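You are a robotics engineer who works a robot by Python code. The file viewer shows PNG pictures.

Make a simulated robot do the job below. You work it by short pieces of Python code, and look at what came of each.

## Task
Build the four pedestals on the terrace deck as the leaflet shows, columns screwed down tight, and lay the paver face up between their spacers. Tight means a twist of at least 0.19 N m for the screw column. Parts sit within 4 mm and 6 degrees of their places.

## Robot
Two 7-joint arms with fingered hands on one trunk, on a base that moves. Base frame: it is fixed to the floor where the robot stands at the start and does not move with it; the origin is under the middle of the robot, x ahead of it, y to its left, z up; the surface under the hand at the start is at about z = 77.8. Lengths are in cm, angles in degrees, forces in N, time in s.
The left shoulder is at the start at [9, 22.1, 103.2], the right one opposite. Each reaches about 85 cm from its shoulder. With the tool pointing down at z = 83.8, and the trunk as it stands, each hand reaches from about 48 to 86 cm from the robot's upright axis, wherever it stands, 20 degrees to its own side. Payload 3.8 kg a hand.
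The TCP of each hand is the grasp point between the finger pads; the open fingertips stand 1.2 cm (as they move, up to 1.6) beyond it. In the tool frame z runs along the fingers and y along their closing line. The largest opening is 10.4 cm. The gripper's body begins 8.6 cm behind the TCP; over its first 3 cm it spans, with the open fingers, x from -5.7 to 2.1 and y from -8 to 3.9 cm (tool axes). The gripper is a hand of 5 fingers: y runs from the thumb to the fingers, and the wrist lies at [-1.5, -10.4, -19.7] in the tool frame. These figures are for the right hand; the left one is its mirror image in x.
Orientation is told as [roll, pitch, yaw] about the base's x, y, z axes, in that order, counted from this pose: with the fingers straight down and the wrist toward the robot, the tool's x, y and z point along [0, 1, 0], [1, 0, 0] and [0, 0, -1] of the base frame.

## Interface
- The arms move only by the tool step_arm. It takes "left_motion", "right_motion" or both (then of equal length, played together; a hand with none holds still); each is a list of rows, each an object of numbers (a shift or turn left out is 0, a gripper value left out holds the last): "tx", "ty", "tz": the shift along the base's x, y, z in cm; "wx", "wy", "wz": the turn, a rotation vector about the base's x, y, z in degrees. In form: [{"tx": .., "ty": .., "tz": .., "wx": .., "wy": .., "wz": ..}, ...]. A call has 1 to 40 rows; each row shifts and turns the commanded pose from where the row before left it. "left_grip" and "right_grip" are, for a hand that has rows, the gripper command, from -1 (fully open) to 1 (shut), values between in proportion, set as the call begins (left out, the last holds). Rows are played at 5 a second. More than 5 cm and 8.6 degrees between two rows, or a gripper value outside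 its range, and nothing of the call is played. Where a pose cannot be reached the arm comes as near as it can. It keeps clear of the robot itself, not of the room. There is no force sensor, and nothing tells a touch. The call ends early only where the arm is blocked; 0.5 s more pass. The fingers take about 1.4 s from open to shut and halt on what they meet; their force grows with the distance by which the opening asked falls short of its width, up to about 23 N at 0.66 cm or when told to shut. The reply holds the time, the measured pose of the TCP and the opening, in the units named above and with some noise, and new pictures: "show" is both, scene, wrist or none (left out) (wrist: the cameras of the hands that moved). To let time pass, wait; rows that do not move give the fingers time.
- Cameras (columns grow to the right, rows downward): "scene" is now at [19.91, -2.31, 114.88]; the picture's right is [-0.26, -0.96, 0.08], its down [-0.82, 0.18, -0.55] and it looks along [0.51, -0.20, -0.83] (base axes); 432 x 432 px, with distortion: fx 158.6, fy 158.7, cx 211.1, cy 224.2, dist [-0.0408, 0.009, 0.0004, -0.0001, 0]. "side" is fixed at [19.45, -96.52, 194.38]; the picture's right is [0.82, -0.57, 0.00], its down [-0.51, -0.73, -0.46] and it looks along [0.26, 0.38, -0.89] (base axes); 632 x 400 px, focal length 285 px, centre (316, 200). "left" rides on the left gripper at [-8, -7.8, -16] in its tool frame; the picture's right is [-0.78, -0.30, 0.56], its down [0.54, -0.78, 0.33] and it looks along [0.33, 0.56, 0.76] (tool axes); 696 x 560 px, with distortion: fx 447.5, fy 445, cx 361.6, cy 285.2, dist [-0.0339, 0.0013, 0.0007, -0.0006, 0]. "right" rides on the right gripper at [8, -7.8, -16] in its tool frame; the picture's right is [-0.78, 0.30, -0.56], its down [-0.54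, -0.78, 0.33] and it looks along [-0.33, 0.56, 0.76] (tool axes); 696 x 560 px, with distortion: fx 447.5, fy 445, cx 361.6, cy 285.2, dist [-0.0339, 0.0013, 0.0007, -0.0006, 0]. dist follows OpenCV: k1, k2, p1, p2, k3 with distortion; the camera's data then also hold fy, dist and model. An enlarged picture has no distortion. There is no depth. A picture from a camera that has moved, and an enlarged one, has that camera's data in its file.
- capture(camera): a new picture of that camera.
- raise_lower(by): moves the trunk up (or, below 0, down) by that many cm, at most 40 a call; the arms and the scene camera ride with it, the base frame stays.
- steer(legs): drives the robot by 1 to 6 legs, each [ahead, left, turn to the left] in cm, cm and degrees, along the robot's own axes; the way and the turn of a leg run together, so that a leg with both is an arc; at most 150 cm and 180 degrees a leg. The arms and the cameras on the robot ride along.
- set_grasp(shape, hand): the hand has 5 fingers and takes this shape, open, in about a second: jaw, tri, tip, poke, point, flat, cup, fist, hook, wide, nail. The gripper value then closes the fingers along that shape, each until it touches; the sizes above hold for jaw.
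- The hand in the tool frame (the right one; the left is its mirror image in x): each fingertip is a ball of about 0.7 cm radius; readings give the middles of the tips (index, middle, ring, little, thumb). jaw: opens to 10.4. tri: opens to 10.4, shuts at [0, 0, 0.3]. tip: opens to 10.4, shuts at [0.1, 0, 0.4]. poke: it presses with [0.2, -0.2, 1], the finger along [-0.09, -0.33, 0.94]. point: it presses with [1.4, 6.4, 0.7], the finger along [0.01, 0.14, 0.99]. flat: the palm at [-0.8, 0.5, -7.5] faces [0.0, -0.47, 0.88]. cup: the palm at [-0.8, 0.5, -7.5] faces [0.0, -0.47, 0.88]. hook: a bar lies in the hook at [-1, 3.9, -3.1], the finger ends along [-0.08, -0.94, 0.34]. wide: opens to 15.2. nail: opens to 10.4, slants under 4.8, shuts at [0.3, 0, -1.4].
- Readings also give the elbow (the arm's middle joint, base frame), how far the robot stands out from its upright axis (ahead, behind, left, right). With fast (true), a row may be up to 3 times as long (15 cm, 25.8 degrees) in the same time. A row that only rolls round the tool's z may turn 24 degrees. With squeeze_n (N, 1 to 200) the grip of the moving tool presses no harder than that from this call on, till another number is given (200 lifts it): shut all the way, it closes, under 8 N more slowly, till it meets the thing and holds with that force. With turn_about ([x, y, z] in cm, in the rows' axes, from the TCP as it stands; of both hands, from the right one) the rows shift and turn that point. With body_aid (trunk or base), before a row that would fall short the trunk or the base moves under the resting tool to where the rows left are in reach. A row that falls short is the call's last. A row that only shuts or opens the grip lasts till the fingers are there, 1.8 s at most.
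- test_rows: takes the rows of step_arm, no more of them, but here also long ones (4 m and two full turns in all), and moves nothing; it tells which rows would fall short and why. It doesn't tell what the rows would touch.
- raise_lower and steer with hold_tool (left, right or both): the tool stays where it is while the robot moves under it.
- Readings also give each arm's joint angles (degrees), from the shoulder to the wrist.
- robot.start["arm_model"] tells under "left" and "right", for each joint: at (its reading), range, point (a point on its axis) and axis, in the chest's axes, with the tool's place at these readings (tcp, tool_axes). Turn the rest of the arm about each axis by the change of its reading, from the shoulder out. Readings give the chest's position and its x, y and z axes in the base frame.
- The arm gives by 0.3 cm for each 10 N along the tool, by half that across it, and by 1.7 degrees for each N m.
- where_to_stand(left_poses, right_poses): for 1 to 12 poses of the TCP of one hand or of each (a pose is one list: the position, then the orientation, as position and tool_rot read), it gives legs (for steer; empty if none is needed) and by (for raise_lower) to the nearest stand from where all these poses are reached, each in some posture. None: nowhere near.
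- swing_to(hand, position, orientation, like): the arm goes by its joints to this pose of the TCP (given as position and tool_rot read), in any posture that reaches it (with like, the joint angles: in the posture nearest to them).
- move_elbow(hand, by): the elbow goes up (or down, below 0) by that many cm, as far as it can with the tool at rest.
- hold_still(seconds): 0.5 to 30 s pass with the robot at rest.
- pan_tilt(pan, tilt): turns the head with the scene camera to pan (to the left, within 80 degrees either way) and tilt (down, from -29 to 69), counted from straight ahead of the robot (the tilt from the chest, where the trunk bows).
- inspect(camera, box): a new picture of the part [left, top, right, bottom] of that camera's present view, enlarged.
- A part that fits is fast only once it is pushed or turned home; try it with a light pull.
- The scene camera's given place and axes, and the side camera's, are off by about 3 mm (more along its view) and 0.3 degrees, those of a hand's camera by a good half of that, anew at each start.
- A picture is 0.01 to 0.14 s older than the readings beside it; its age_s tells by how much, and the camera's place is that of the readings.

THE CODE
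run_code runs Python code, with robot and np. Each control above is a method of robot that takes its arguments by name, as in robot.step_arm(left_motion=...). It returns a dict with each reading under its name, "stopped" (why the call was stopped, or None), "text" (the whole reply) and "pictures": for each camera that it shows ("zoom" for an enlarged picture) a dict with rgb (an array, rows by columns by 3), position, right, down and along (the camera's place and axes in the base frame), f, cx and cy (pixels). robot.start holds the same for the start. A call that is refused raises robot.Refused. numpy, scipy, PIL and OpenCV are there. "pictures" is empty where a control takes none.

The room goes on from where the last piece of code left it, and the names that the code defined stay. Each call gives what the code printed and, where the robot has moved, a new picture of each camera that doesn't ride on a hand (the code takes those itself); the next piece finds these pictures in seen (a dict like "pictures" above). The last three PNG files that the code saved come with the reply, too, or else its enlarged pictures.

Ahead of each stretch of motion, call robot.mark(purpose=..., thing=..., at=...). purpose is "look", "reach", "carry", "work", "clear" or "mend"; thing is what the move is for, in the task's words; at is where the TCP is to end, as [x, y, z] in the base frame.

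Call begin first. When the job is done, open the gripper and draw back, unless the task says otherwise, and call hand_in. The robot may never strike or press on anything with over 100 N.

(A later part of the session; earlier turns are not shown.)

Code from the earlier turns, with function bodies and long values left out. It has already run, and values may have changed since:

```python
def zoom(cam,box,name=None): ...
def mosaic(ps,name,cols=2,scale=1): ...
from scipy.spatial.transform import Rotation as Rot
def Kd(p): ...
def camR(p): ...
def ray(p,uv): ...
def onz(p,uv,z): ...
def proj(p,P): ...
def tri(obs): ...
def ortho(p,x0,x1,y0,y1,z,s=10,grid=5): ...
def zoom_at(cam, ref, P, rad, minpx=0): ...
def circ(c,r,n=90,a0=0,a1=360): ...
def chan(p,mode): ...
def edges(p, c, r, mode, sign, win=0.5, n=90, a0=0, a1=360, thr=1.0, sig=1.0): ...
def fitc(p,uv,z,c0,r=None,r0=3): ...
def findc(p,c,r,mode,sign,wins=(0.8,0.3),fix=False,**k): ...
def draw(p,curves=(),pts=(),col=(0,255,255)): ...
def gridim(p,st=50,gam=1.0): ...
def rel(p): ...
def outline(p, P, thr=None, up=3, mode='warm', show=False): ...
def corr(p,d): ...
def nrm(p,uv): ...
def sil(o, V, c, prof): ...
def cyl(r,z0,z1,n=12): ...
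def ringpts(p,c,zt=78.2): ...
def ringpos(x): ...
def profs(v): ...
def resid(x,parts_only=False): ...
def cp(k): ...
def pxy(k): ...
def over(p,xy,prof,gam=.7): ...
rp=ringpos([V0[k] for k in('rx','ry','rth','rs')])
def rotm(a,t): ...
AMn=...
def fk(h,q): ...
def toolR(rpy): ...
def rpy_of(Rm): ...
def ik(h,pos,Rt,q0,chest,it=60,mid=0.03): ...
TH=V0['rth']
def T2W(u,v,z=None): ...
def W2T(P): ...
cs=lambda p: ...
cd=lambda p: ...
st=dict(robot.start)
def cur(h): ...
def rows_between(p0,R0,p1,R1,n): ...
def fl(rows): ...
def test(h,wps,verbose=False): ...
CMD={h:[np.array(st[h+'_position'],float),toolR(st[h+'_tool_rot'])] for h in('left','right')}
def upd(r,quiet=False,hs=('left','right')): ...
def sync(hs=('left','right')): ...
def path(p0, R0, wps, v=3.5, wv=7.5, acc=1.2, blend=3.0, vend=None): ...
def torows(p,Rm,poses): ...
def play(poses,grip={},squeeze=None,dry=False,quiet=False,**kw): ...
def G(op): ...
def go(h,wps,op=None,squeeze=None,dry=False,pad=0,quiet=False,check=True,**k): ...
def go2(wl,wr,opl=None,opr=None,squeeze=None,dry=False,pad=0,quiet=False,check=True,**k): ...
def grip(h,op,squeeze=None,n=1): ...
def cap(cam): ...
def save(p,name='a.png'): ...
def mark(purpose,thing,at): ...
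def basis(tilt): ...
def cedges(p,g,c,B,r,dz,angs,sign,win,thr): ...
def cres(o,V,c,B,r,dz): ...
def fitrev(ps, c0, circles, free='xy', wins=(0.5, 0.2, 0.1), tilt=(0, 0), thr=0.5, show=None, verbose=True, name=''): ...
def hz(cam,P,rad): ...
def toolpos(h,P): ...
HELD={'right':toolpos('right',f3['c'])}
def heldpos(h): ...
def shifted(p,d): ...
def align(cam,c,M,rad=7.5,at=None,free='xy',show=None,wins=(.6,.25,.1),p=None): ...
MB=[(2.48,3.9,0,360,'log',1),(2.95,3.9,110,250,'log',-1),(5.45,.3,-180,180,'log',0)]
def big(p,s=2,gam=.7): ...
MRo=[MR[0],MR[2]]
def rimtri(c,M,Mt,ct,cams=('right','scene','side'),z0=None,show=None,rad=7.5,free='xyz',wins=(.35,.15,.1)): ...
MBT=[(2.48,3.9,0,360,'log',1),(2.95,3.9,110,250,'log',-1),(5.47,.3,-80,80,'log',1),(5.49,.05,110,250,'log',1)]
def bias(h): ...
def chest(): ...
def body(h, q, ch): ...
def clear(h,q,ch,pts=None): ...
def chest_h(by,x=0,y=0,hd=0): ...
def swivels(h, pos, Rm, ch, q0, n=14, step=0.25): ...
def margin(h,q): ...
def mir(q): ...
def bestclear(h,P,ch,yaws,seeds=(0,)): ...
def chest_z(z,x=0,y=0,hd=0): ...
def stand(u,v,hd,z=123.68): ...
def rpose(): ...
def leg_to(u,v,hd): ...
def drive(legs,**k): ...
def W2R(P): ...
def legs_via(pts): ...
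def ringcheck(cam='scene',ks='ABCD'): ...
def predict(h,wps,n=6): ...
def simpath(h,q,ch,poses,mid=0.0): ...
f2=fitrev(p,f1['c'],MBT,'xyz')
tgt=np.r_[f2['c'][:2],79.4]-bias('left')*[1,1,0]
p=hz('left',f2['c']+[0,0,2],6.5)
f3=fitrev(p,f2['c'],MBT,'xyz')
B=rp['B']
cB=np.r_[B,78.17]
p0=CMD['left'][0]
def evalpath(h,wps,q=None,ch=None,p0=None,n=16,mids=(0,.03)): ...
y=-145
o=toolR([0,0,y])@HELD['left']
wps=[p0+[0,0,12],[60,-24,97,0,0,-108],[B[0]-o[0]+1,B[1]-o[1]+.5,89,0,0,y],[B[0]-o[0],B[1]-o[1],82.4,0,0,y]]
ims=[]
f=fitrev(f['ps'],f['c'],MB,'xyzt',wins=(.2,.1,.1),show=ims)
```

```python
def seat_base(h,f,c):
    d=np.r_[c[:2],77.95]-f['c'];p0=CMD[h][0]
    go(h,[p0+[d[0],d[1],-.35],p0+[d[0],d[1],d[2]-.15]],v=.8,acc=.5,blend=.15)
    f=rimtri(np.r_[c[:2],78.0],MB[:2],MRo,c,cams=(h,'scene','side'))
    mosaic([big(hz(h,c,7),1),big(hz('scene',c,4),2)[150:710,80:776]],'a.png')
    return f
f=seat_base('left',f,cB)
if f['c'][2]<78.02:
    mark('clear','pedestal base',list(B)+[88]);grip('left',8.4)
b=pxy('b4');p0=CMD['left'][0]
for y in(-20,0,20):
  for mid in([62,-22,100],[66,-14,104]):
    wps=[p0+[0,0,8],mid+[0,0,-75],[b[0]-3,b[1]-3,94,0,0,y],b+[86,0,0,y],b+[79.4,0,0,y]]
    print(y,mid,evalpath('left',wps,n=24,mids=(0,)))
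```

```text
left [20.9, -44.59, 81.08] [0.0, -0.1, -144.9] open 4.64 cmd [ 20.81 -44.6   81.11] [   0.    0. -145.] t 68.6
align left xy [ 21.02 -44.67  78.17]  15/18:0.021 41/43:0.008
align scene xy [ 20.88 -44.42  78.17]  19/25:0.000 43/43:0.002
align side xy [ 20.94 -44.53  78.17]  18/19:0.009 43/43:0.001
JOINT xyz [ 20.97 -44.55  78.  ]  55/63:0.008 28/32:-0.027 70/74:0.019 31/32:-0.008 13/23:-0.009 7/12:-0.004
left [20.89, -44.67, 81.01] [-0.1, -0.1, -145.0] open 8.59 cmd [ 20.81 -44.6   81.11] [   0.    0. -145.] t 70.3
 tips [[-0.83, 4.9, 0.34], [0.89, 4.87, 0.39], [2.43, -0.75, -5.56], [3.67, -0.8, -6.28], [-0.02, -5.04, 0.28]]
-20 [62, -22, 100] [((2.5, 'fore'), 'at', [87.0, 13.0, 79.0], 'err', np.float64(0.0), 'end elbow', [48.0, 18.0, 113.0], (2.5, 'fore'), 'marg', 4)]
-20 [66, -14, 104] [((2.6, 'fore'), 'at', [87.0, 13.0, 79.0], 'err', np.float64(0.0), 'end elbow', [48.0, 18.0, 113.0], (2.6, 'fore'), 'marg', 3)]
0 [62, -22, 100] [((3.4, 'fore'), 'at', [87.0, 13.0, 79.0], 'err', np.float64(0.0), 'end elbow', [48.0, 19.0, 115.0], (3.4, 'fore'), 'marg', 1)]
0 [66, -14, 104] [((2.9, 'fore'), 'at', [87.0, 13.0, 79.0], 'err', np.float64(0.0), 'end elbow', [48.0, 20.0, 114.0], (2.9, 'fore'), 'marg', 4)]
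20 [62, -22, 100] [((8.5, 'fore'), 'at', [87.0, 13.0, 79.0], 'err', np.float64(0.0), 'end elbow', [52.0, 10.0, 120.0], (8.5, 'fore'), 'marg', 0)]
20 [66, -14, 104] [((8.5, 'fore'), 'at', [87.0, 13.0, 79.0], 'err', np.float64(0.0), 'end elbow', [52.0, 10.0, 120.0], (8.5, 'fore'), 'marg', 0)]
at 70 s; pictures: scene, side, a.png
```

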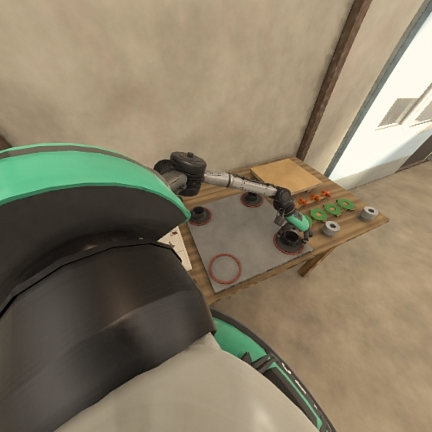

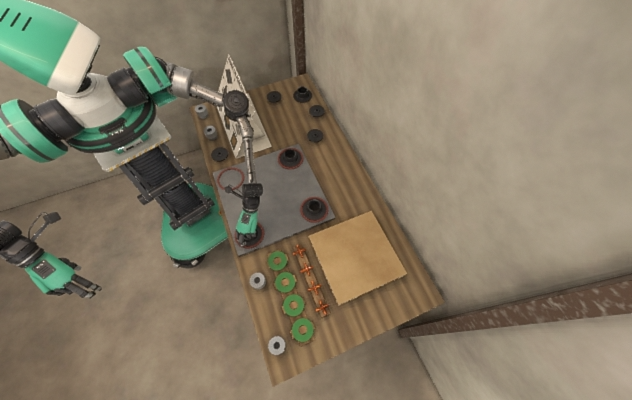

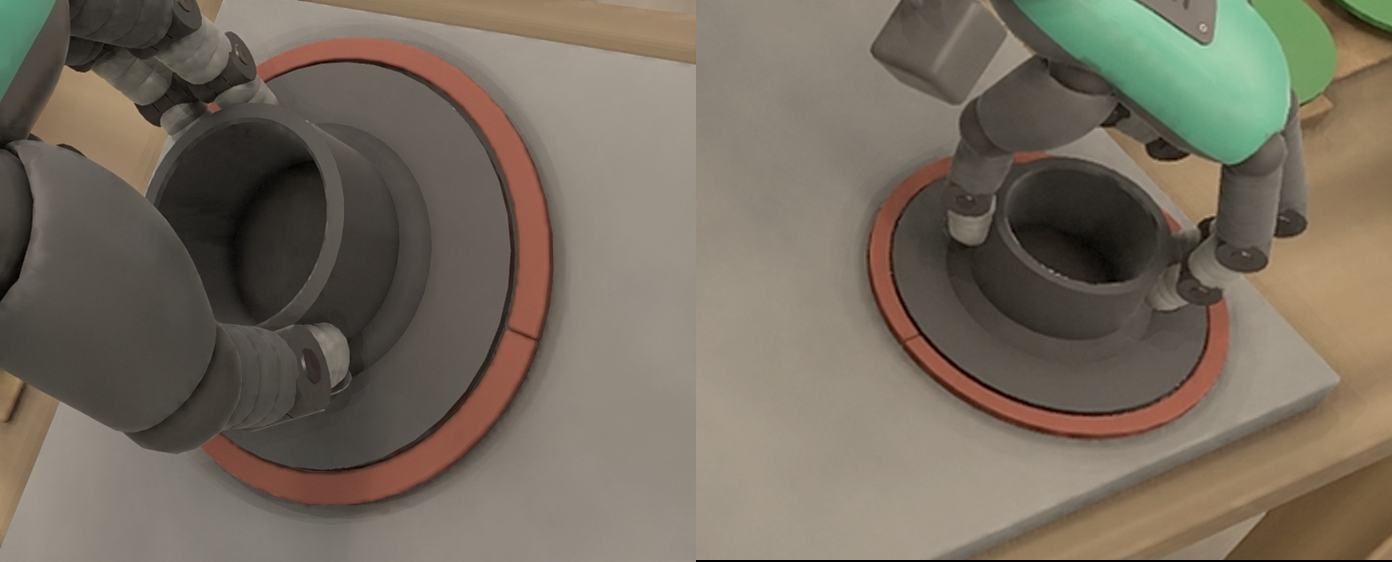

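```python
mark('reach','pedestal base',b+[79.4])
y=10
wps=[p0+[0,0,8],[62,-22,99,0,0,-75],[b[0]-3,b[1]-3,96,0,0,y-5],[b[0]-.3,b[1],91,0,0,y]]
print(evalpath('left',wps,n=24))
go('left',wps,blend=8,v=4.2,wv=8.2)
predict('left',[b+[79.4]],3);print(st['chest position'])
ims=[];p=hz('left',b+[78],6.5);f1=fitrev(p,b+[76.2],MBT,'xy',wins=(.8,.3,.1),show=ims);f2=fitrev(p,f1['c'],MBT,'xyz')
f=rimtri(np.r_[B,78.0],MB[:2],MRo,cB,cams=('scene','side'))
mosaic([cap('left'),big(hz('scene',cB,4),2)[150:710,80:776]],'a.png')
```

```text
[((8.5, 'elbow'), 'at', [21.0, -45.0, 85.0], 'err', np.float64(0.0), 'end elbow', [48.0, 23.0, 124.0], (12.6, 'fore'), 'marg', 16), ((7.8, 'elbow'), 'at', [21.0, -45.0, 85.0], 'err', np.float64(0.0), 'end elbow', [49.0, 20.0, 128.0], (14.5, 'fore'), 'marg', 17)]
left [87.04, 12.93, 91.07] [-0.3, 0.2, 10.1] open 8.58 cmd [86.97 12.93 91.  ] [ 0.  0. 10.] t 76.5
now [  85.9  121.7 -113.7   65.2   73.8  -38.1   57.2] [48.01, 22.95, 124.07] (12.5, 'fore')
   [87. 13. 88.] [  89.  119. -120.   62.   74.  -35.   59.] 0.0 [ 49.  22. 123.] (11.0, 'fore')
   [87. 13. 82.] [ 101.  111. -143.   52.   80.  -25.   60.] 0.0 [ 50.  18. 120.] (7.6, 'fore')
   [87. 13. 79.] [ 124.  117. -147.   45.   67.  -31.   53.] 0.0 [ 49.  19. 115.] (3.9, 'fore')
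[0.3, 10.44, 123.65]
 xy [87.32 12.99 76.2 ]  68/77:0.029 15/20:0.013 38/39:0.010 15/30:0.047
 xyz [87.28 12.92 76.42]  69/73:0.006 17/20:-0.013 37/38:-0.020 25/31:0.014
align scene xy [ 20.89 -44.42  78.17]  31/34:0.003 43/43:0.003
align side xy [ 20.94 -44.49  78.17]  43/43:0.005 43/43:0.007
JOINT xyz [ 20.99 -44.54  77.98]  81/83:0.012 34/34:-0.010 65/76:0.034 33/33:-0.001
at 77 s; pictures: scene, side, a.png
```

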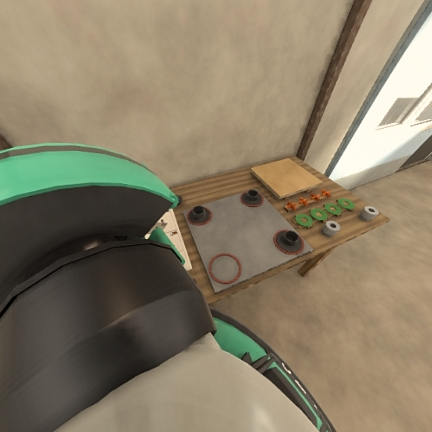

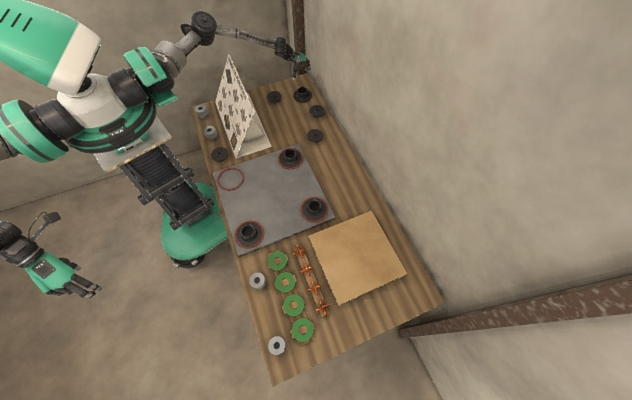

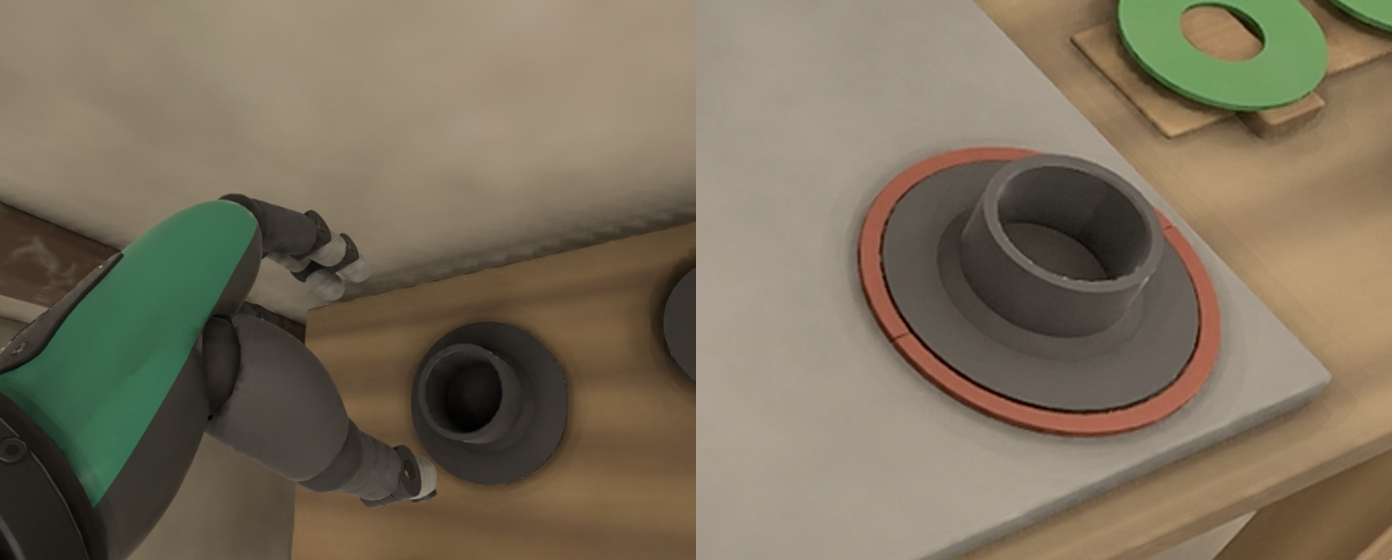

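```python
def elbow_options(h,wps,steps=8,step=.2):
    ch=chest();q,e,J=ik(h,*CMD[h],st[h+'_joint angles'],ch,mid=0);z0=J[3][2];sw=[(q,J)]
    for sg in(1,-1):
        qq=q.copy();prev=None
        for k in range(steps):
            p,R_,P,A=fk(h,qq);Jm=np.r_[np.cross(A,p-P).T,A.T*20];nv=np.linalg.svd(Jm)[2][-1]
            nv=nv*sg if prev is None else nv*np.sign(nv@prev);prev=nv
            qq,e,J=ik(h,*CMD[h],qq+np.degrees(nv*step),ch,mid=0);sw.append((qq,J))
    for q,J in sorted(sw,key=lambda s:s[1][3][2]):
        if J[3][2]<z0-.1: continue
        o=simpath(h,q,ch,path(*CMD[h],wps)[0](10))
        print('%+.1f'%(J[3][2]-z0),q.round(),'->',o[-1][0].round(),o[-1][2][3].round(),min(x[3] for x in o),round(max(x[1] for x in o),1))
b=list(f2['c'][:2])
elbow_options('left',[b+[79.4]])
```

```text
+0.0 [  86.  122. -114.   65.   74.  -38.   57.] -> [ 126.  119. -145.   45.   64.  -32.   52.] [ 48.  19. 115.] (3.5, 'fore') 0.0
+1.7 [  77.  120. -113.   65.   79.  -34.   59.] -> [ 124.  118. -147.   45.   67.  -31.   53.] [ 49.  19. 115.] (3.8, 'fore') 0.0
+3.2 [  69.  118. -112.   65.   85.  -30.   60.] -> [  58.   90. -147.   46.  164.   -8.   22.] [ 52.  10. 121.] (8.4, 'fore') 0.1
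+4.3 [  60.  116. -111.   65.   92.  -26.   60.] -> [  58.   90. -147.   46.  164.   -8.   22.] [ 52.  10. 121.] (8.4, 'fore') 0.1
+5.3 [  52.  115. -109.   65.   98.  -23.   59.] -> [  58.   90. -147.   46.  164.   -8.   22.] [ 52.  10. 121.] (8.4, 'fore') 0.1
+6.0 [  44.  114. -107.   65.  105.  -20.   58.] -> [  58.   90. -147.   46.  164.   -8.   22.] [ 52.  10. 121.] (8.4, 'fore') 0.1
+6.5 [  36.  113. -104.   65.  112.  -17.   55.] -> [  58.   90. -147.   46.  164.   -8.   22.] [ 52.  10. 121.] (8.4, 'fore') 0.1
+6.8 [  30.  113. -102.   65.  120.  -15.   51.] -> [  52.   90. -141.   46.  164.   -8.   22.] [ 52.  10. 121.] (8.4, 'fore') 0.1
+7.1 [  24.  112. -100.   65.  128.  -13.   46.] -> [  44.   90. -133.   46.  163.   -8.   23.] [ 52.  10. 121.] (8.4, 'fore') 0.1
at 77 s; pictures: none, as the robot has not moved
```

```python
t=np.array(b)-bias('left')[:2]
go('left',[list(t)+[83]])
predict('left',[list(t)+[79.5]],2)
p=hz('left',b+[78],6.5);f1=fitrev(p,b+[76.2],MBT,'xy');f2=fitrev(p,f1['c'],MBT,'xyz')
o=simpath('left',np.array(st['left_joint angles']),chest(),path(*CMD['left'],[list(t)+[79.5]])[0](5))
if o[-1][3][0]>2.5:
    go('left',[np.r_[f2['c'][:2],79.5]-bias('left')*[1,1,0]])
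    print(st['left_joint angles'],clear('left',st['left_joint angles'],chest()))
    grip('left',0,squeeze=200)
    p=hz('left',f2['c']+[0,0,2],6.5);f3=fitrev(p,f2['c'],MBT,'xyz');HELD['left']=toolpos('left',f3['c']);print(HELD)
    save(p)
```

```text
left [87.03, 12.88, 83.06] [-0.3, 0.1, 10.1] open 8.58 cmd [87.21 12.92 83.  ] [ 0.  0. 10.] t 78.2
now [  97.4  113.2 -137.3   54.5   77.7  -27.1   61. ] [49.56, 19.36, 120.55] (8.1, 'fore')
   [87. 13. 81.] [ 104.  111. -147.   50.   81.  -25.   60.] 0.0 [ 50.  18. 119.] (7.2, 'fore')
   [87. 13. 80.] [ 123.  117. -147.   46.   68.  -30.   54.] 0.0 [ 49.  19. 115.] (4.1, 'fore')
 xy [87.32 12.94 76.2 ]  77/81:0.033 8/12:-0.015 21/24:-0.008 18/25:0.024
 xyz [87.28 12.89 76.35]  75/79:0.004 10/13:-0.020 13/21:-0.044 23/30:0.011
left [87.42, 12.83, 79.41] [-0.2, 0.1, 10.1] open 8.58 cmd [87.46 12.93 79.5 ] [ 0.  0. 10.] t 79.6
[125.4, 117.4, -147.8, 44.8, 67.1, -30.6, 52.9] (3.8, 'fore')
left [87.43, 12.86, 79.4] [-0.2, 0.1, 10.1] open 5.56 cmd [87.46 12.93 79.5 ] [ 0.  0. 10.] t 81.5
 tips [[-0.82, 3.01, 0.37], [0.85, 3.27, 0.48], [2.52, -0.69, -5.51], [3.55, -0.77, -6.21], [-0.03, -4.03, 0.3]]
 xyz [87.01 12.87 76.3 ]  55/63:0.007 1/13:0.060 14/16:-0.036 26/30:-0.005
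{'right': array([ 0.06916647, -0.1719671 ,  3.07600536]), 'left': array([ 0.08949734, -0.40692276,  3.09785782])}
at 81 s; pictures: scene, side, a.png
```

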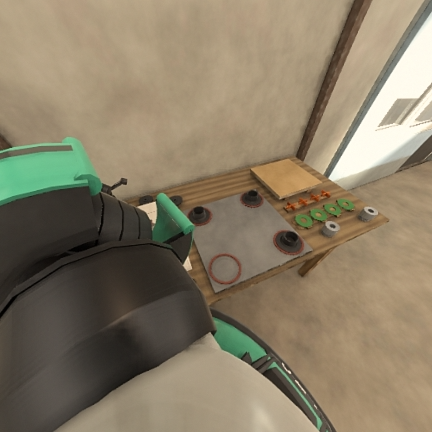

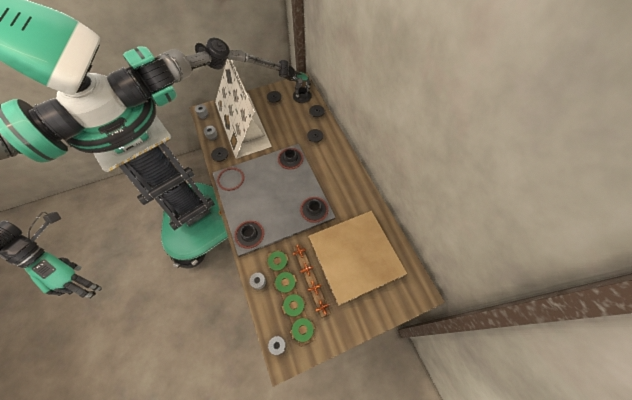

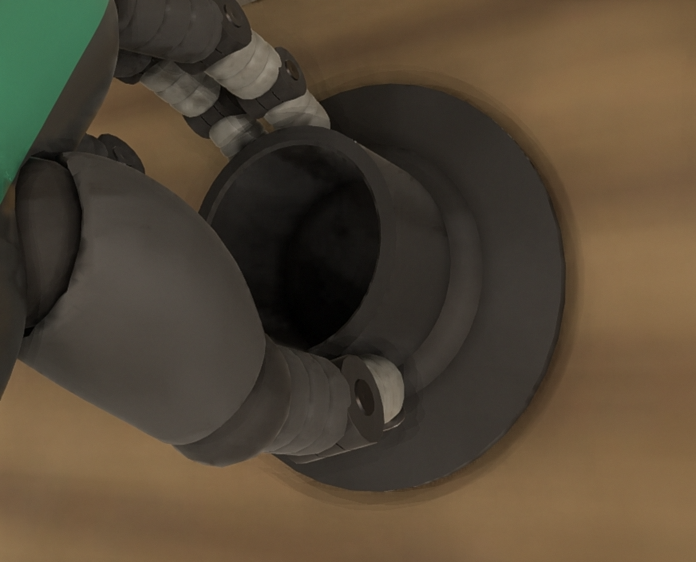

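```python
A=rp['A'];cA=np.r_[A,78.17];p0=CMD['left'][0]
for y in(-160,-130,-100):
  for mid in([62,-18,99],[50,-28,97]):
    wps=[list(p0+[0,0,14])+[0,0,10],[76,-6,99,0,0,-35],mid+[0,0,-85],[A[0]+1,A[1]-3,90,0,0,y],[A[0],A[1],81,0,0,y]]
    print(y,mid,evalpath('left',wps,n=24,mids=(0,)),test('left',wps)[:200])
```

```text
-160 [62, -18, 99] [((3.9, 'hand'), 'at', [46.0, -18.0, 95.0], 'err', np.float64(0.0), 'end elbow', [52.0, 9.0, 121.0], (4.9, 'fore'), 'marg', 3)] every row is in reach
-160 [50, -28, 97] [((4.9, 'fore'), 'at', [27.0, -15.0, 81.0], 'err', np.float64(0.0), 'end elbow', [52.0, 9.0, 122.0], (4.9, 'fore'), 'marg', 4)] every row is in reach
-130 [62, -18, 99] [((3.3, 'hand'), 'at', [47.0, -18.0, 95.0], 'err', np.float64(0.0), 'end elbow', [52.0, 12.0, 121.0], (5.8, 'wrist'), 'marg', 3)] every row is in reach
-130 [50, -28, 97] [((5.8, 'wrist'), 'at', [27.0, -15.0, 81.0], 'err', np.float64(0.0), 'end elbow', [52.0, 11.0, 122.0], (5.8, 'wrist'), 'marg', 3)] every row is in reach
-100 [62, -18, 99] [((3.1, 'hand'), 'at', [47.0, -18.0, 95.0], 'err', np.float64(2.0), 'end elbow', [52.0, 10.0, 121.0], (8.4, 'hand'), 'marg', 2)] left hand would fall short: row 4, 5 (row 4: joint 4 at its end (1 is at the shoulder); short by 7.5 cm and 3.0 degrees; another posture of the arm reaches the last pose; with body_aid the robot looks
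-100 [50, -28, 97] [((7.1, 'fore'), 'at', [87.0, 13.0, 84.0], 'err', np.float64(3.2), 'end elbow', [52.0, 10.0, 121.0], (8.4, 'hand'), 'marg', 2)] left hand would fall short: row 4, 5 (row 4: joint 4 at its end (1 is at the shoulder); short by 5.1 cm and 3.0 degrees; another posture of the arm reaches the last pose; with body_aid the robot looks
at 81 s; pictures: scene, side
```

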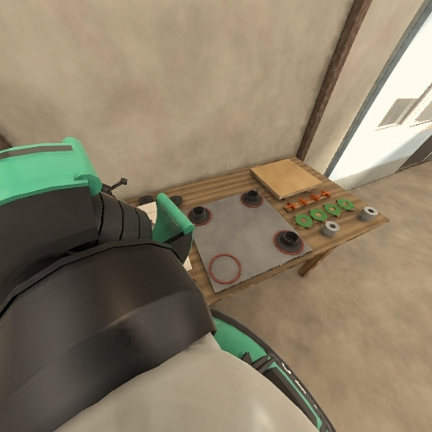

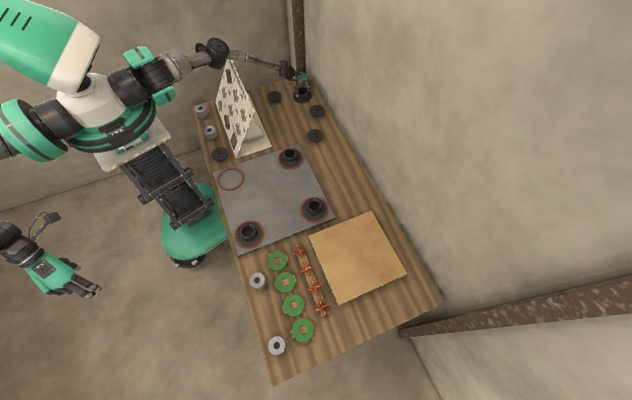

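```python
def yawrange(h,P,ch,q0,y0,minclear=4,step=10,mid=0.0,mg=4):
    q,e,J=ik(h,P,toolR([0,0,TH+y0]),q0,ch,it=100)
    if e>.1: return None
    out=[]
    for sg in(-1,1):
        qq=q.copy();y=y0;why=''
        for k in range(30):
            q2,e,J=ik(h,P,toolR([0,0,TH+y+sg*step]),qq,ch,mid=mid,it=30)
            lo,hi=AMn[h]['rng'].T
            if e>.1: why='reach';break
            if q2[3]<20: why='str';break
            if margin(h,q2)<mg: why='j%d'%(np.argmin(np.minimum(q2-lo,hi-q2))+1);break
            if abs(q2-qq).max()>35: why='fast';break
            if clear(h,q2,ch)[0]<minclear: why='leaf';break
            qq=q2;y+=sg*step
        out.append((y,why))
    return out
qN=[45,55,-25,105,60,-65,0];qF=[-24,119,26,110,94,-43,31]
for z in(112,123.7):
  for u,v,hd in[(-62,0,0),(-56,0,0),(-62,10,0),(-68,5,0)]:
    ch=stand(u,v,hd,z)
    print(z,u,v,hd,'L-A',yawrange('left',list(rp['A'])+[85],ch,qN,-40),'R-B',yawrange('right',list(rp['B'])+[85],ch,qN,40),'R-B flip',yawrange('right',list(rp['B'])+[85],ch,qF,40))
  for u,v,hd in[(-47,15,30),(-47,10,45),(-47,0,30)]:
    ch=stand(u,v,hd,z)
    print(z,u,v,hd,*[(k,nm,yawrange('right',list(rp[k])+[85],ch,q,60)) for k in 'CD' for nm,q in(('N',qN),('F',qF))])
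```

```text
112 -62 0 0 L-A [(-130, 'j6'), (20, 'j6')] R-B [(-20, 'j6'), (130, 'j6')] R-B flip [(-30, 'j2'), (100, 'j1')]
112 -56 0 0 L-A [(-140, 'j6'), (-40, 'j4')] R-B [(40, 'j4'), (140, 'j6')] R-B flip [(40, 'j4'), (170, 'j2')]
112 -62 10 0 L-A [(-150, 'j6'), (10, 'j6')] R-B [(-40, 'j6'), (120, 'j6')] R-B flip [(-100, 'j2'), (180, 'j2')]
112 -68 5 0 L-A [(-140, 'j6'), (20, 'j6')] R-B [(-30, 'j6'), (120, 'j6')] R-B flip [(-40, 'j2'), (70, 'j1')]
112 -47 15 30 ('C', 'N', [(-60, 'j6'), (130, 'j6')]) ('C', 'F', [(-60, 'j6'), (120, 'j6')]) ('D', 'N', [(20, 'leaf'), (140, 'j6')]) ('D', 'F', [(20, 'leaf'), (110, 'j1')])
112 -47 10 45 ('C', 'N', [(-50, 'j6'), (120, 'j6')]) ('C', 'F', [(-50, 'j6'), (110, 'j6')]) ('D', 'N', [(20, 'leaf'), (150, 'j6')]) ('D', 'F', [(20, 'leaf'), (150, 'j6')])
112 -47 0 30 ('C', 'N', [(-40, 'j6'), (130, 'j6')]) ('C', 'F', [(-50, 'j6'), (130, 'j6')]) ('D', 'N', [(20, 'leaf'), (150, 'reach')]) ('D', 'F', [(60, 'j2'), (70, 'j1')])
123.7 -62 0 0 L-A [(-160, 'j6'), (70, 'j6')] R-B [(-70, 'j6'), (160, 'j6')] R-B flip [(40, 'j1'), (40, 'j1')]
123.7 -56 0 0 L-A [(-170, 'j6'), (50, 'j6')] R-B [(-50, 'j6'), (170, 'j6')] R-B flip [(40, 'j1'), (70, 'j1')]
123.7 -62 10 0 L-A [(-180, 'j6'), (50, 'j6')] R-B [(-90, 'j6'), (150, 'j6')] R-B flip [(40, 'j1'), (40, 'j1')]
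123.7 -68 5 0 L-A [(-130, 'str'), (70, 'j6')] R-B [(-70, 'j6'), (140, 'reach')] R-B flip [(40, 'j1'), (40, 'j1')]
123.7 -47 15 30 ('C', 'N', [(0, 'j5'), (120, 'reach')]) ('C', 'F', [(-90, 'j6'), (120, 'reach')]) ('D', 'N', [(20, 'leaf'), (140, 'reach')]) ('D', 'F', None)
123.7 -47 10 45 ('C', 'N', [(20, 'j5'), (170, 'j7')]) ('C', 'F', [(-80, 'j6'), (150, 'j6')]) ('D', 'N', [(20, 'leaf'), (180, 'j6')]) ('D', 'F', [(60, 'fast'), (60, 'j1')])
123.7 -47 0 30 ('C', 'N', [(-70, 'j6'), (160, 'str')]) ('C', 'F', [(30, 'j2'), (60, 'j1')]) ('D', 'N', [(20, 'leaf'), (110, 'reach')]) ('D', 'F', None)
at 81 s; pictures: none, as the robot has not moved
```

```python
def R2W(P):
    x,y,h=rpose();return Rot.from_euler('z',h,degrees=True).apply(np.array(P,float))+[x,y,0]
def drive_clear(legs,qs=None,n=12):
    x,y,h=rpose();c0,R0_=chest();Rz=lambda a:Rot.from_euler('z',a,degrees=True).as_matrix()
    cl=Rz(-h)@(c0-[x,y,0]);Rl=Rz(-h)@R0_;out=[];tr=[]
    for a,l,t in legs:
        for k in range(n):
            d=Rz(h+t/n/2)@[a/n,l/n,0];x+=d[0];y+=d[1];h+=t/n
            ch=(Rz(h)@cl+[x,y,0],Rz(h)@Rl);tr.append(np.r_[W2T([x,y]),h-TH].round().tolist())
            out+=[(clear(hh,(qs or {}).get(hh,st[hh+'_joint angles']),ch),hh,tr[-1]) for hh in('left','right')]
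    return min(out),tr[::3]
end=R2W([46,14,101])
wps=[list(p0+[0,0,14])+[0,0,10],[74,-10,101,0,0,-35],[48,-30,102,0,0,-90],list(end)+[0,0,-115]]
o=simpath('left',np.array(st['left_joint angles']),chest(),path(*CMD['left'],wps,blend=10)[0](24))
print(end,evalpath('left',wps,n=24),o[-1][0].round())
lg=[leg_to(-62,0,0)];print(lg,drive_clear(lg,{'left':o[-1][0]}))
```

```text
[ 17.43930484 -35.39066612 101.        ] [((7.1, 'fore'), 'at', [87.0, 13.0, 84.0], 'err', np.float64(0.0), 'end elbow', [49.0, -6.0, 123.0], (13.4, 'elbow'), 'marg', 3), ((6.8, 'fore'), 'at', [87.0, 13.0, 84.0], 'err', np.float64(0.0), 'end elbow', [48.0, -5.0, 120.0], (10.4, 'elbow'), 'marg', 4)] [ 90.  64. -91. 123.  65. -56.  38.]
[[8.4, -38.5, 74.1]] (((13.7, 'elbow'), 'left', [-49.0, 32.0, -68.0]), [[-49.0, 32.0, -68.0], [-57.0, 25.0, -49.0], [-61.0, 16.0, -31.0], [-63.0, 6.0, -12.0]])
at 81 s; pictures: none, as the robot has not moved
```

```python
mark('carry','pedestal base',list(A)+[81])
go('left',wps,blend=10,v=4.2,wv=8.2,acc=.9)
print(st['left_joint angles'],drive_clear(lg)[0])
assert drive_clear(lg)[0][0][0]>6
r=drive(lg)
r=upd(robot.pan_tilt(pan=0,tilt=45),quiet=True)
y=-45;o=toolR([0,0,y])@HELD['left']
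wps=[[A[0]-o[0]-.5,A[1]-o[1],89,0,0,y],[A[0]-o[0],A[1]-o[1],82.4,0,0,y]]
print(evalpath('left',wps))
go('left',wps,blend=5)
ims=[]
f=rimtri(heldpos('left'),MB[:2],MRo,cA,cams=('left','scene','side'),wins=(.6,.25,.1))
f=fitrev(f['ps'],f['c'],MB,'xyzt',wins=(.2,.1,.1),show=ims);print(toolpos('left',f['c']),cA)
mosaic(ims,'a.png')
```

```text
left [17.43, -35.53, 100.94] [-0.1, 0.0, -114.9] open 4.35 cmd [ 17.44 -35.39 101.  ] [   0.    0. -115.] t 88.0
[94.9, 64.0, -96.5, 123.5, 65.6, -54.5, 38.8] ((14.5, 'elbow'), 'left', [-49.0, 32.0, -68.0])
robot [-21.75, -20.37, -11.7] T [-62.   -0.7] 0.5 chest [-22.99, -20.04, 123.68] t 91.7
  left [25.91, -15.77, 101.03] [-0.1, 0.0, -40.4] [94.8, 64.0, -96.5, 123.5, 65.5, -54.4, 38.8]
  right [22.57, -59.09, 110.09] [0.0, -0.1, -1.4] [-24.2, 119.5, 26.0, 110.7, 94.4, -43.3, 31.0]
[((10.0, 'hand'), 'at', [28.0, -15.0, 83.0], 'err', np.float64(0.0), 'end elbow', [7.0, 19.0, 117.0], (10.0, 'hand'), 'marg', 21), ((10.0, 'hand'), 'at', [28.0, -15.0, 83.0], 'err', np.float64(0.0), 'end elbow', [5.0, 20.0, 113.0], (10.0, 'hand'), 'marg', 21)]
left [27.76, -15.21, 82.33] [0.0, 0.2, -45.1] open 4.28 cmd [ 27.6  -15.08  82.4 ] [  0.   0. -45.] t 95.4
align left xy [ 27.52 -14.82  78.17]  12/22:0.035 40/43:0.005
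align scene xy [ 27.33 -14.85  78.17]  14/18:0.013 43/43:0.002
align side xy [ 27.34 -14.8   78.17]  20/22:0.011 43/43:0.002
JOINT xyz [ 27.76 -14.67  79.17]  48/56:-0.000 19/24:-0.038 40/54:0.021 25/27:-0.029 49/56:-0.001 21/23:-0.016
 xyzt [ 27.66 -14.72  79.17] [-0.4  1.1] 51/63:0.014 21/23:-0.035 36/59:0.032 46/53:0.023 24/27:-0.020 50/60:0.028 48/57:-0.007 21/24:-0.020 39/52:0.014
[ 0.27819422 -0.40647776  3.16357809] [ 27.37929537 -14.73334073  78.17      ]
at 95 s; pictures: scene, side, a.png
```

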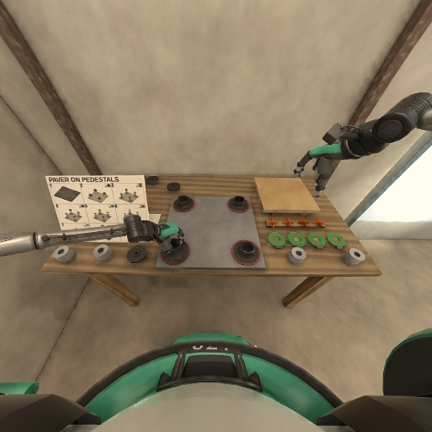

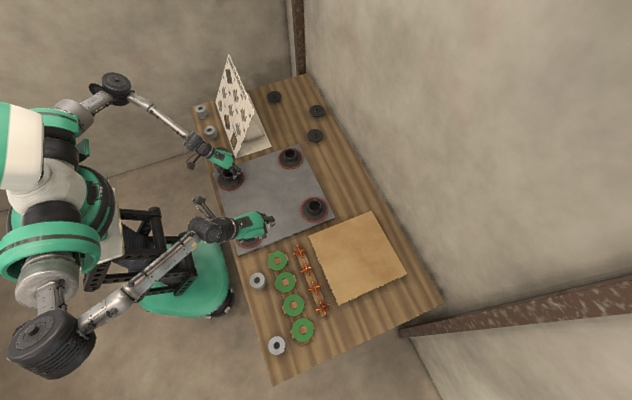

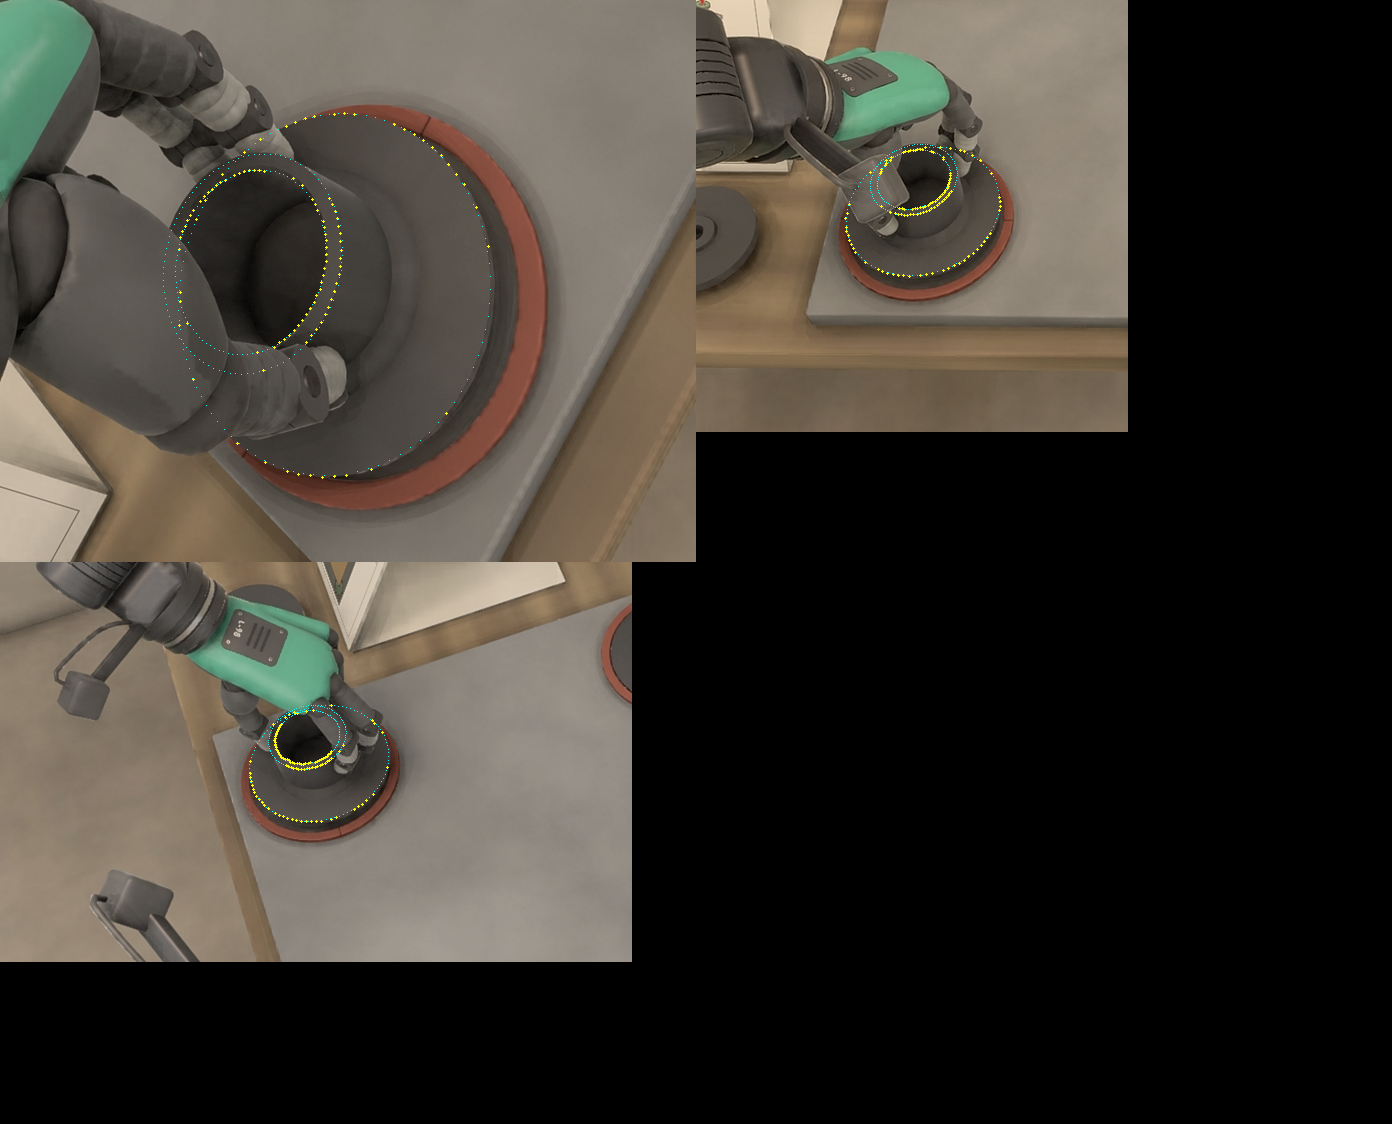

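```python
f=seat_base('left',f,cA)
if f['c'][2]<78.03:
    mark('clear','pedestal base',list(A)+[88]);grip('left',8.4)
MC=[(1.25,5.0,0,360,'log',1),(2.93,5.0,0,360,'log',-1)]
ims=[];CP={}
for k in('c1','c2','c3','c4'):
    c=np.array(pxy(k)+[76.2]);ps=[hz(cam,c+[0,0,3],5) for cam in('scene','side')]
    for p in ps: fitrev(p,c,MC,'xy',name=k)
    CP[k]=fitrev(ps,c,MC,'xyz',name=k+' both',show=ims if k in('c2','c3') else None)['c']
mosaic(ims,'b.png')
```

```text
left [27.32, -15.25, 81.16] [-0.1, -0.1, -45.1] open 4.32 cmd [ 27.32 -15.1   81.03] [  0.   0. -45.] t 96.5
align left xy [ 27.48 -14.79  78.17]  15/22:0.021 39/43:0.002
align scene xy [ 27.35 -14.85  78.17]  22/23:0.008 43/43:0.003
align side xy [ 27.36 -14.77  78.17]  23/29:0.019 43/43:0.004
JOINT xyz [ 27.28 -14.75  78.13]  56/66:0.003 6/23:-0.058 34/43:0.021 26/27:0.002 49/56:0.002 27/29:-0.017
c1 xy [31.89 15.31 76.2 ]  85/85:0.000 67/73:-0.006
c1 xy [31.78 15.48 76.2 ]  84/84:-0.012 77/80:-0.008
c1 both xyz [31.73 15.18 76.45]  67/73:0.001 69/77:-0.022 83/83:-0.014 63/66:-0.003
c2 xy [34.48 31.87 76.2 ]  84/84:0.000 37/50:-0.026
c2 xy [34.36 32.06 76.2 ]  77/77:-0.011 76/77:-0.005
c2 both xyz [34.29 31.68 76.49]  47/61:-0.006 47/54:-0.015 76/76:-0.009 59/65:-0.003
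c3 xy [ 14.11 -64.51  76.2 ]  88/88:-0.002 67/82:-0.011
c3 xy [ 14.1  -64.31  76.2 ]  90/90:-0.010 75/87:-0.014
c3 both xyz [ 14.08 -64.38  76.36]  83/85:0.008 68/78:-0.015 88/89:-0.008 69/80:-0.015
c4 xy [  8.48 -88.22  76.2 ]  85/85:-0.001 60/68:-0.013
c4 xy [  8.46 -88.03  76.2 ]  66/72:-0.015 67/81:-0.011
c4 both xyz [  8.45 -88.06  76.33]  84/84:-0.002 58/68:-0.010 64/70:-0.024 65/78:-0.013
at 97 s; pictures: scene, side, a.png, b.png
```

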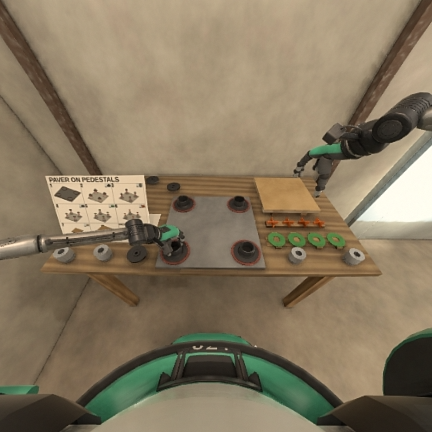

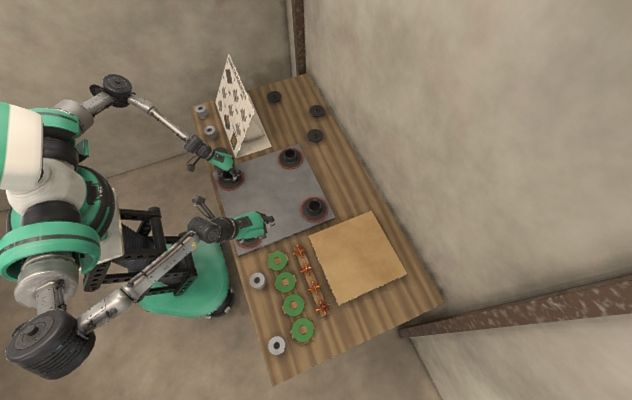

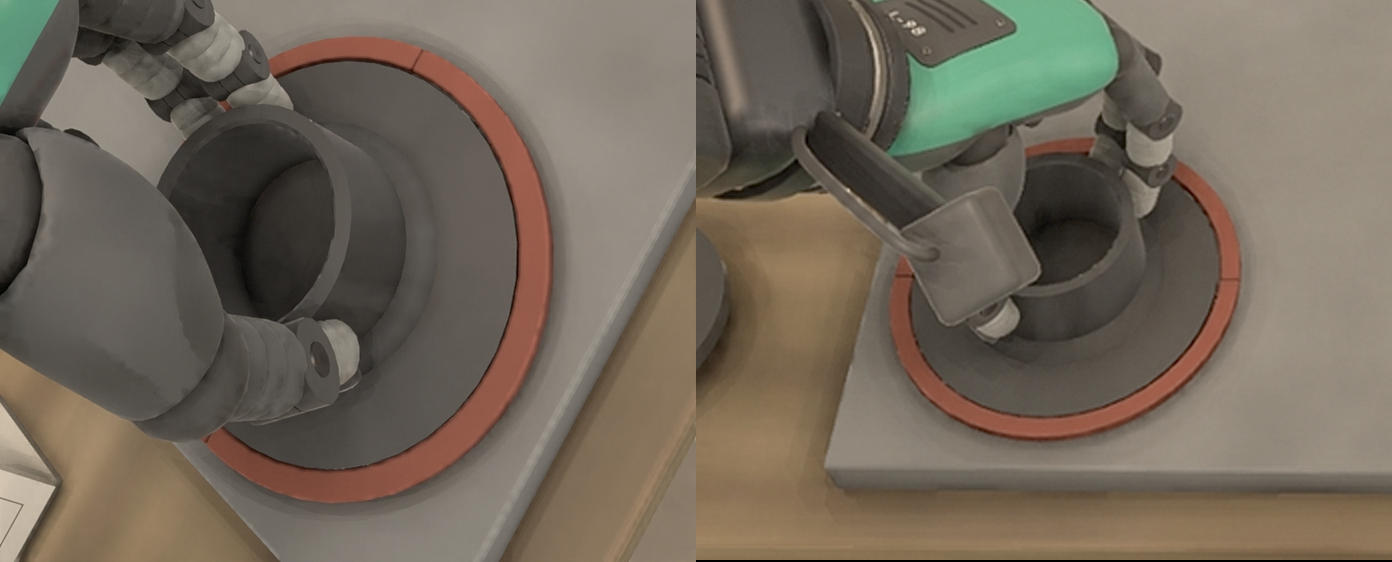

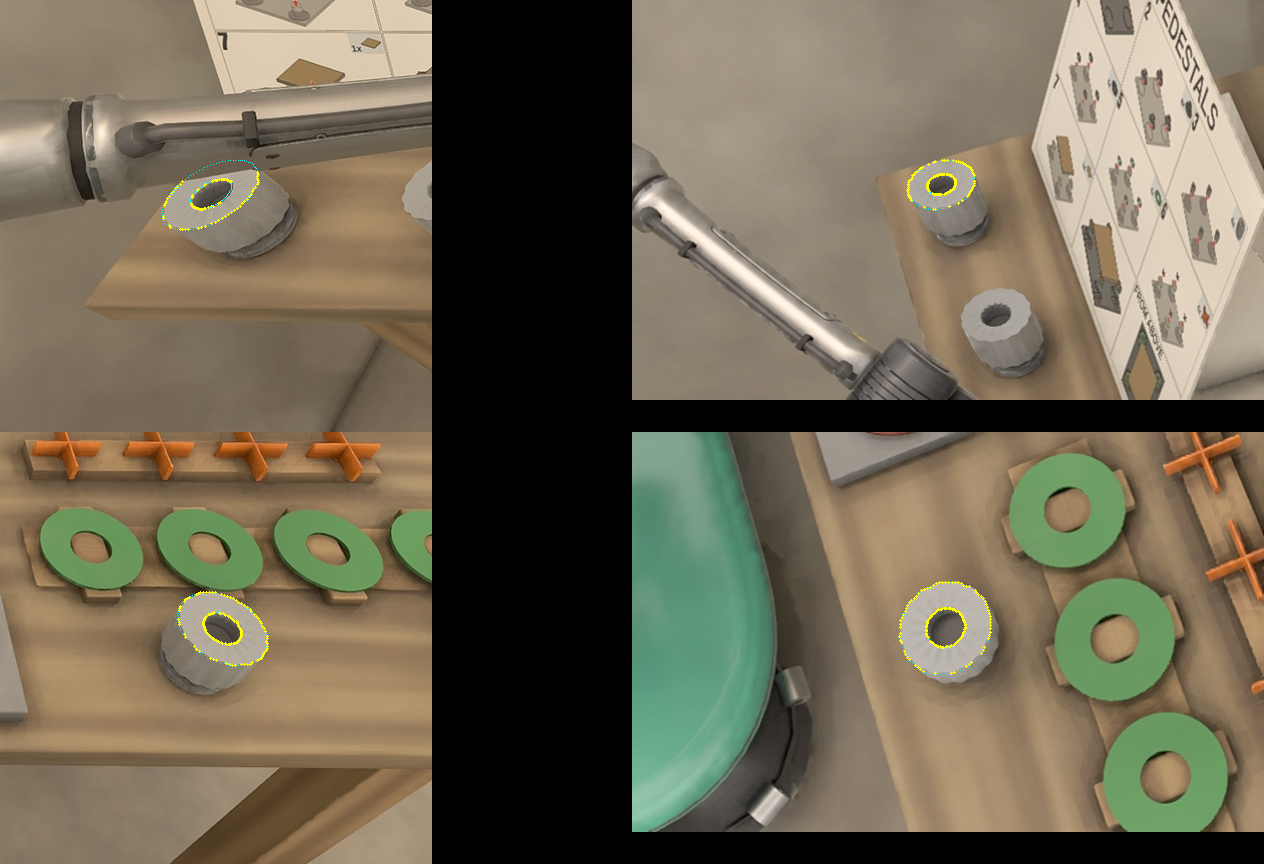

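```python
mark('clear','pedestal base',list(A)+[88]);grip('left',8.4)
c=CP['c2'].copy();c[:2]=[34.35,31.85];p0=CMD['left'][0]
mark('reach','screw column',[c[0],c[1],80.4])
y=5
wps=[p0+[0,0,7],[28,8,90,0,0,-20],[c[0]-.5,c[1]-1,89,0,0,y],[c[0],c[1],85.3,0,0,y]]
print(evalpath('left',wps+[[c[0],c[1],80.4]]))
go('left',wps,blend=5,v=4)
ims=[];p=hz('left',c+[0,0,3],4.5)
f1=fitrev(p,[c[0],c[1],76.3],MC,'xy',show=ims);f2=fitrev(p,f1['c'],MC,'xyz')
f=rimtri(np.r_[A,78.0],MB[:2],MRo,cA,cams=('scene','side'));f=rimtri(np.r_[B,78.0],MB[:2],MRo,cB,cams=('scene','side'))
mosaic(ims+[big(hz('scene',cA,4),2)[150:710,80:776]],'a.png')
```

```text
left [27.38, -15.21, 81.01] [0.0, 0.1, -44.9] open 8.64 cmd [ 27.32 -15.1   81.03] [  0.   0. -45.] t 98.2
 tips [[-0.8, 4.82, 0.41], [0.89, 4.86, 0.42], [2.46, -0.7, -5.49], [3.57, -0.77, -6.36], [-0.01, -5.1, 0.29]]
[((4.0, 'hand'), 'at', [34.0, 32.0, 80.0], 'err', np.float64(0.0), 'end elbow', [-2.0, 27.0, 120.0], (4.0, 'hand'), 'marg', 26), ((4.0, 'hand'), 'at', [34.0, 32.0, 80.0], 'err', np.float64(0.0), 'end elbow', [-3.0, 27.0, 119.0], (4.0, 'hand'), 'marg', 26)]
left [34.32, 31.78, 85.15] [-0.1, 0.3, 4.7] open 8.64 cmd [34.35 31.85 85.3 ] [0. 0. 5.] t 102.3
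 xy [34.24 31.94 76.3 ]  73/84:-0.013 49/70:-0.015
 xyz [34.32 32.03 76.09]  76/82:-0.001 48/72:0.008
align scene xy [ 27.38 -14.84  78.17]  43/43:0.009 43/43:0.010
align side xy [ 27.36 -14.74  78.17]  43/43:0.007 43/43:0.008
JOINT xyz [ 27.32 -14.7   78.  ]  71/81:0.021 34/34:-0.002 87/87:0.013 35/35:-0.002
align scene xy [ 20.94 -44.57  78.17]  43/43:0.005 43/43:0.008
align side xy [ 20.93 -44.51  78.17]  6/8:0.015 31/32:-0.001
JOINT xyz [ 20.86 -44.49  78.18]  74/81:0.018 30/32:-0.008 0/1:-0.070 10/10:0.005
at 102 s; pictures: scene, side, a.png
```

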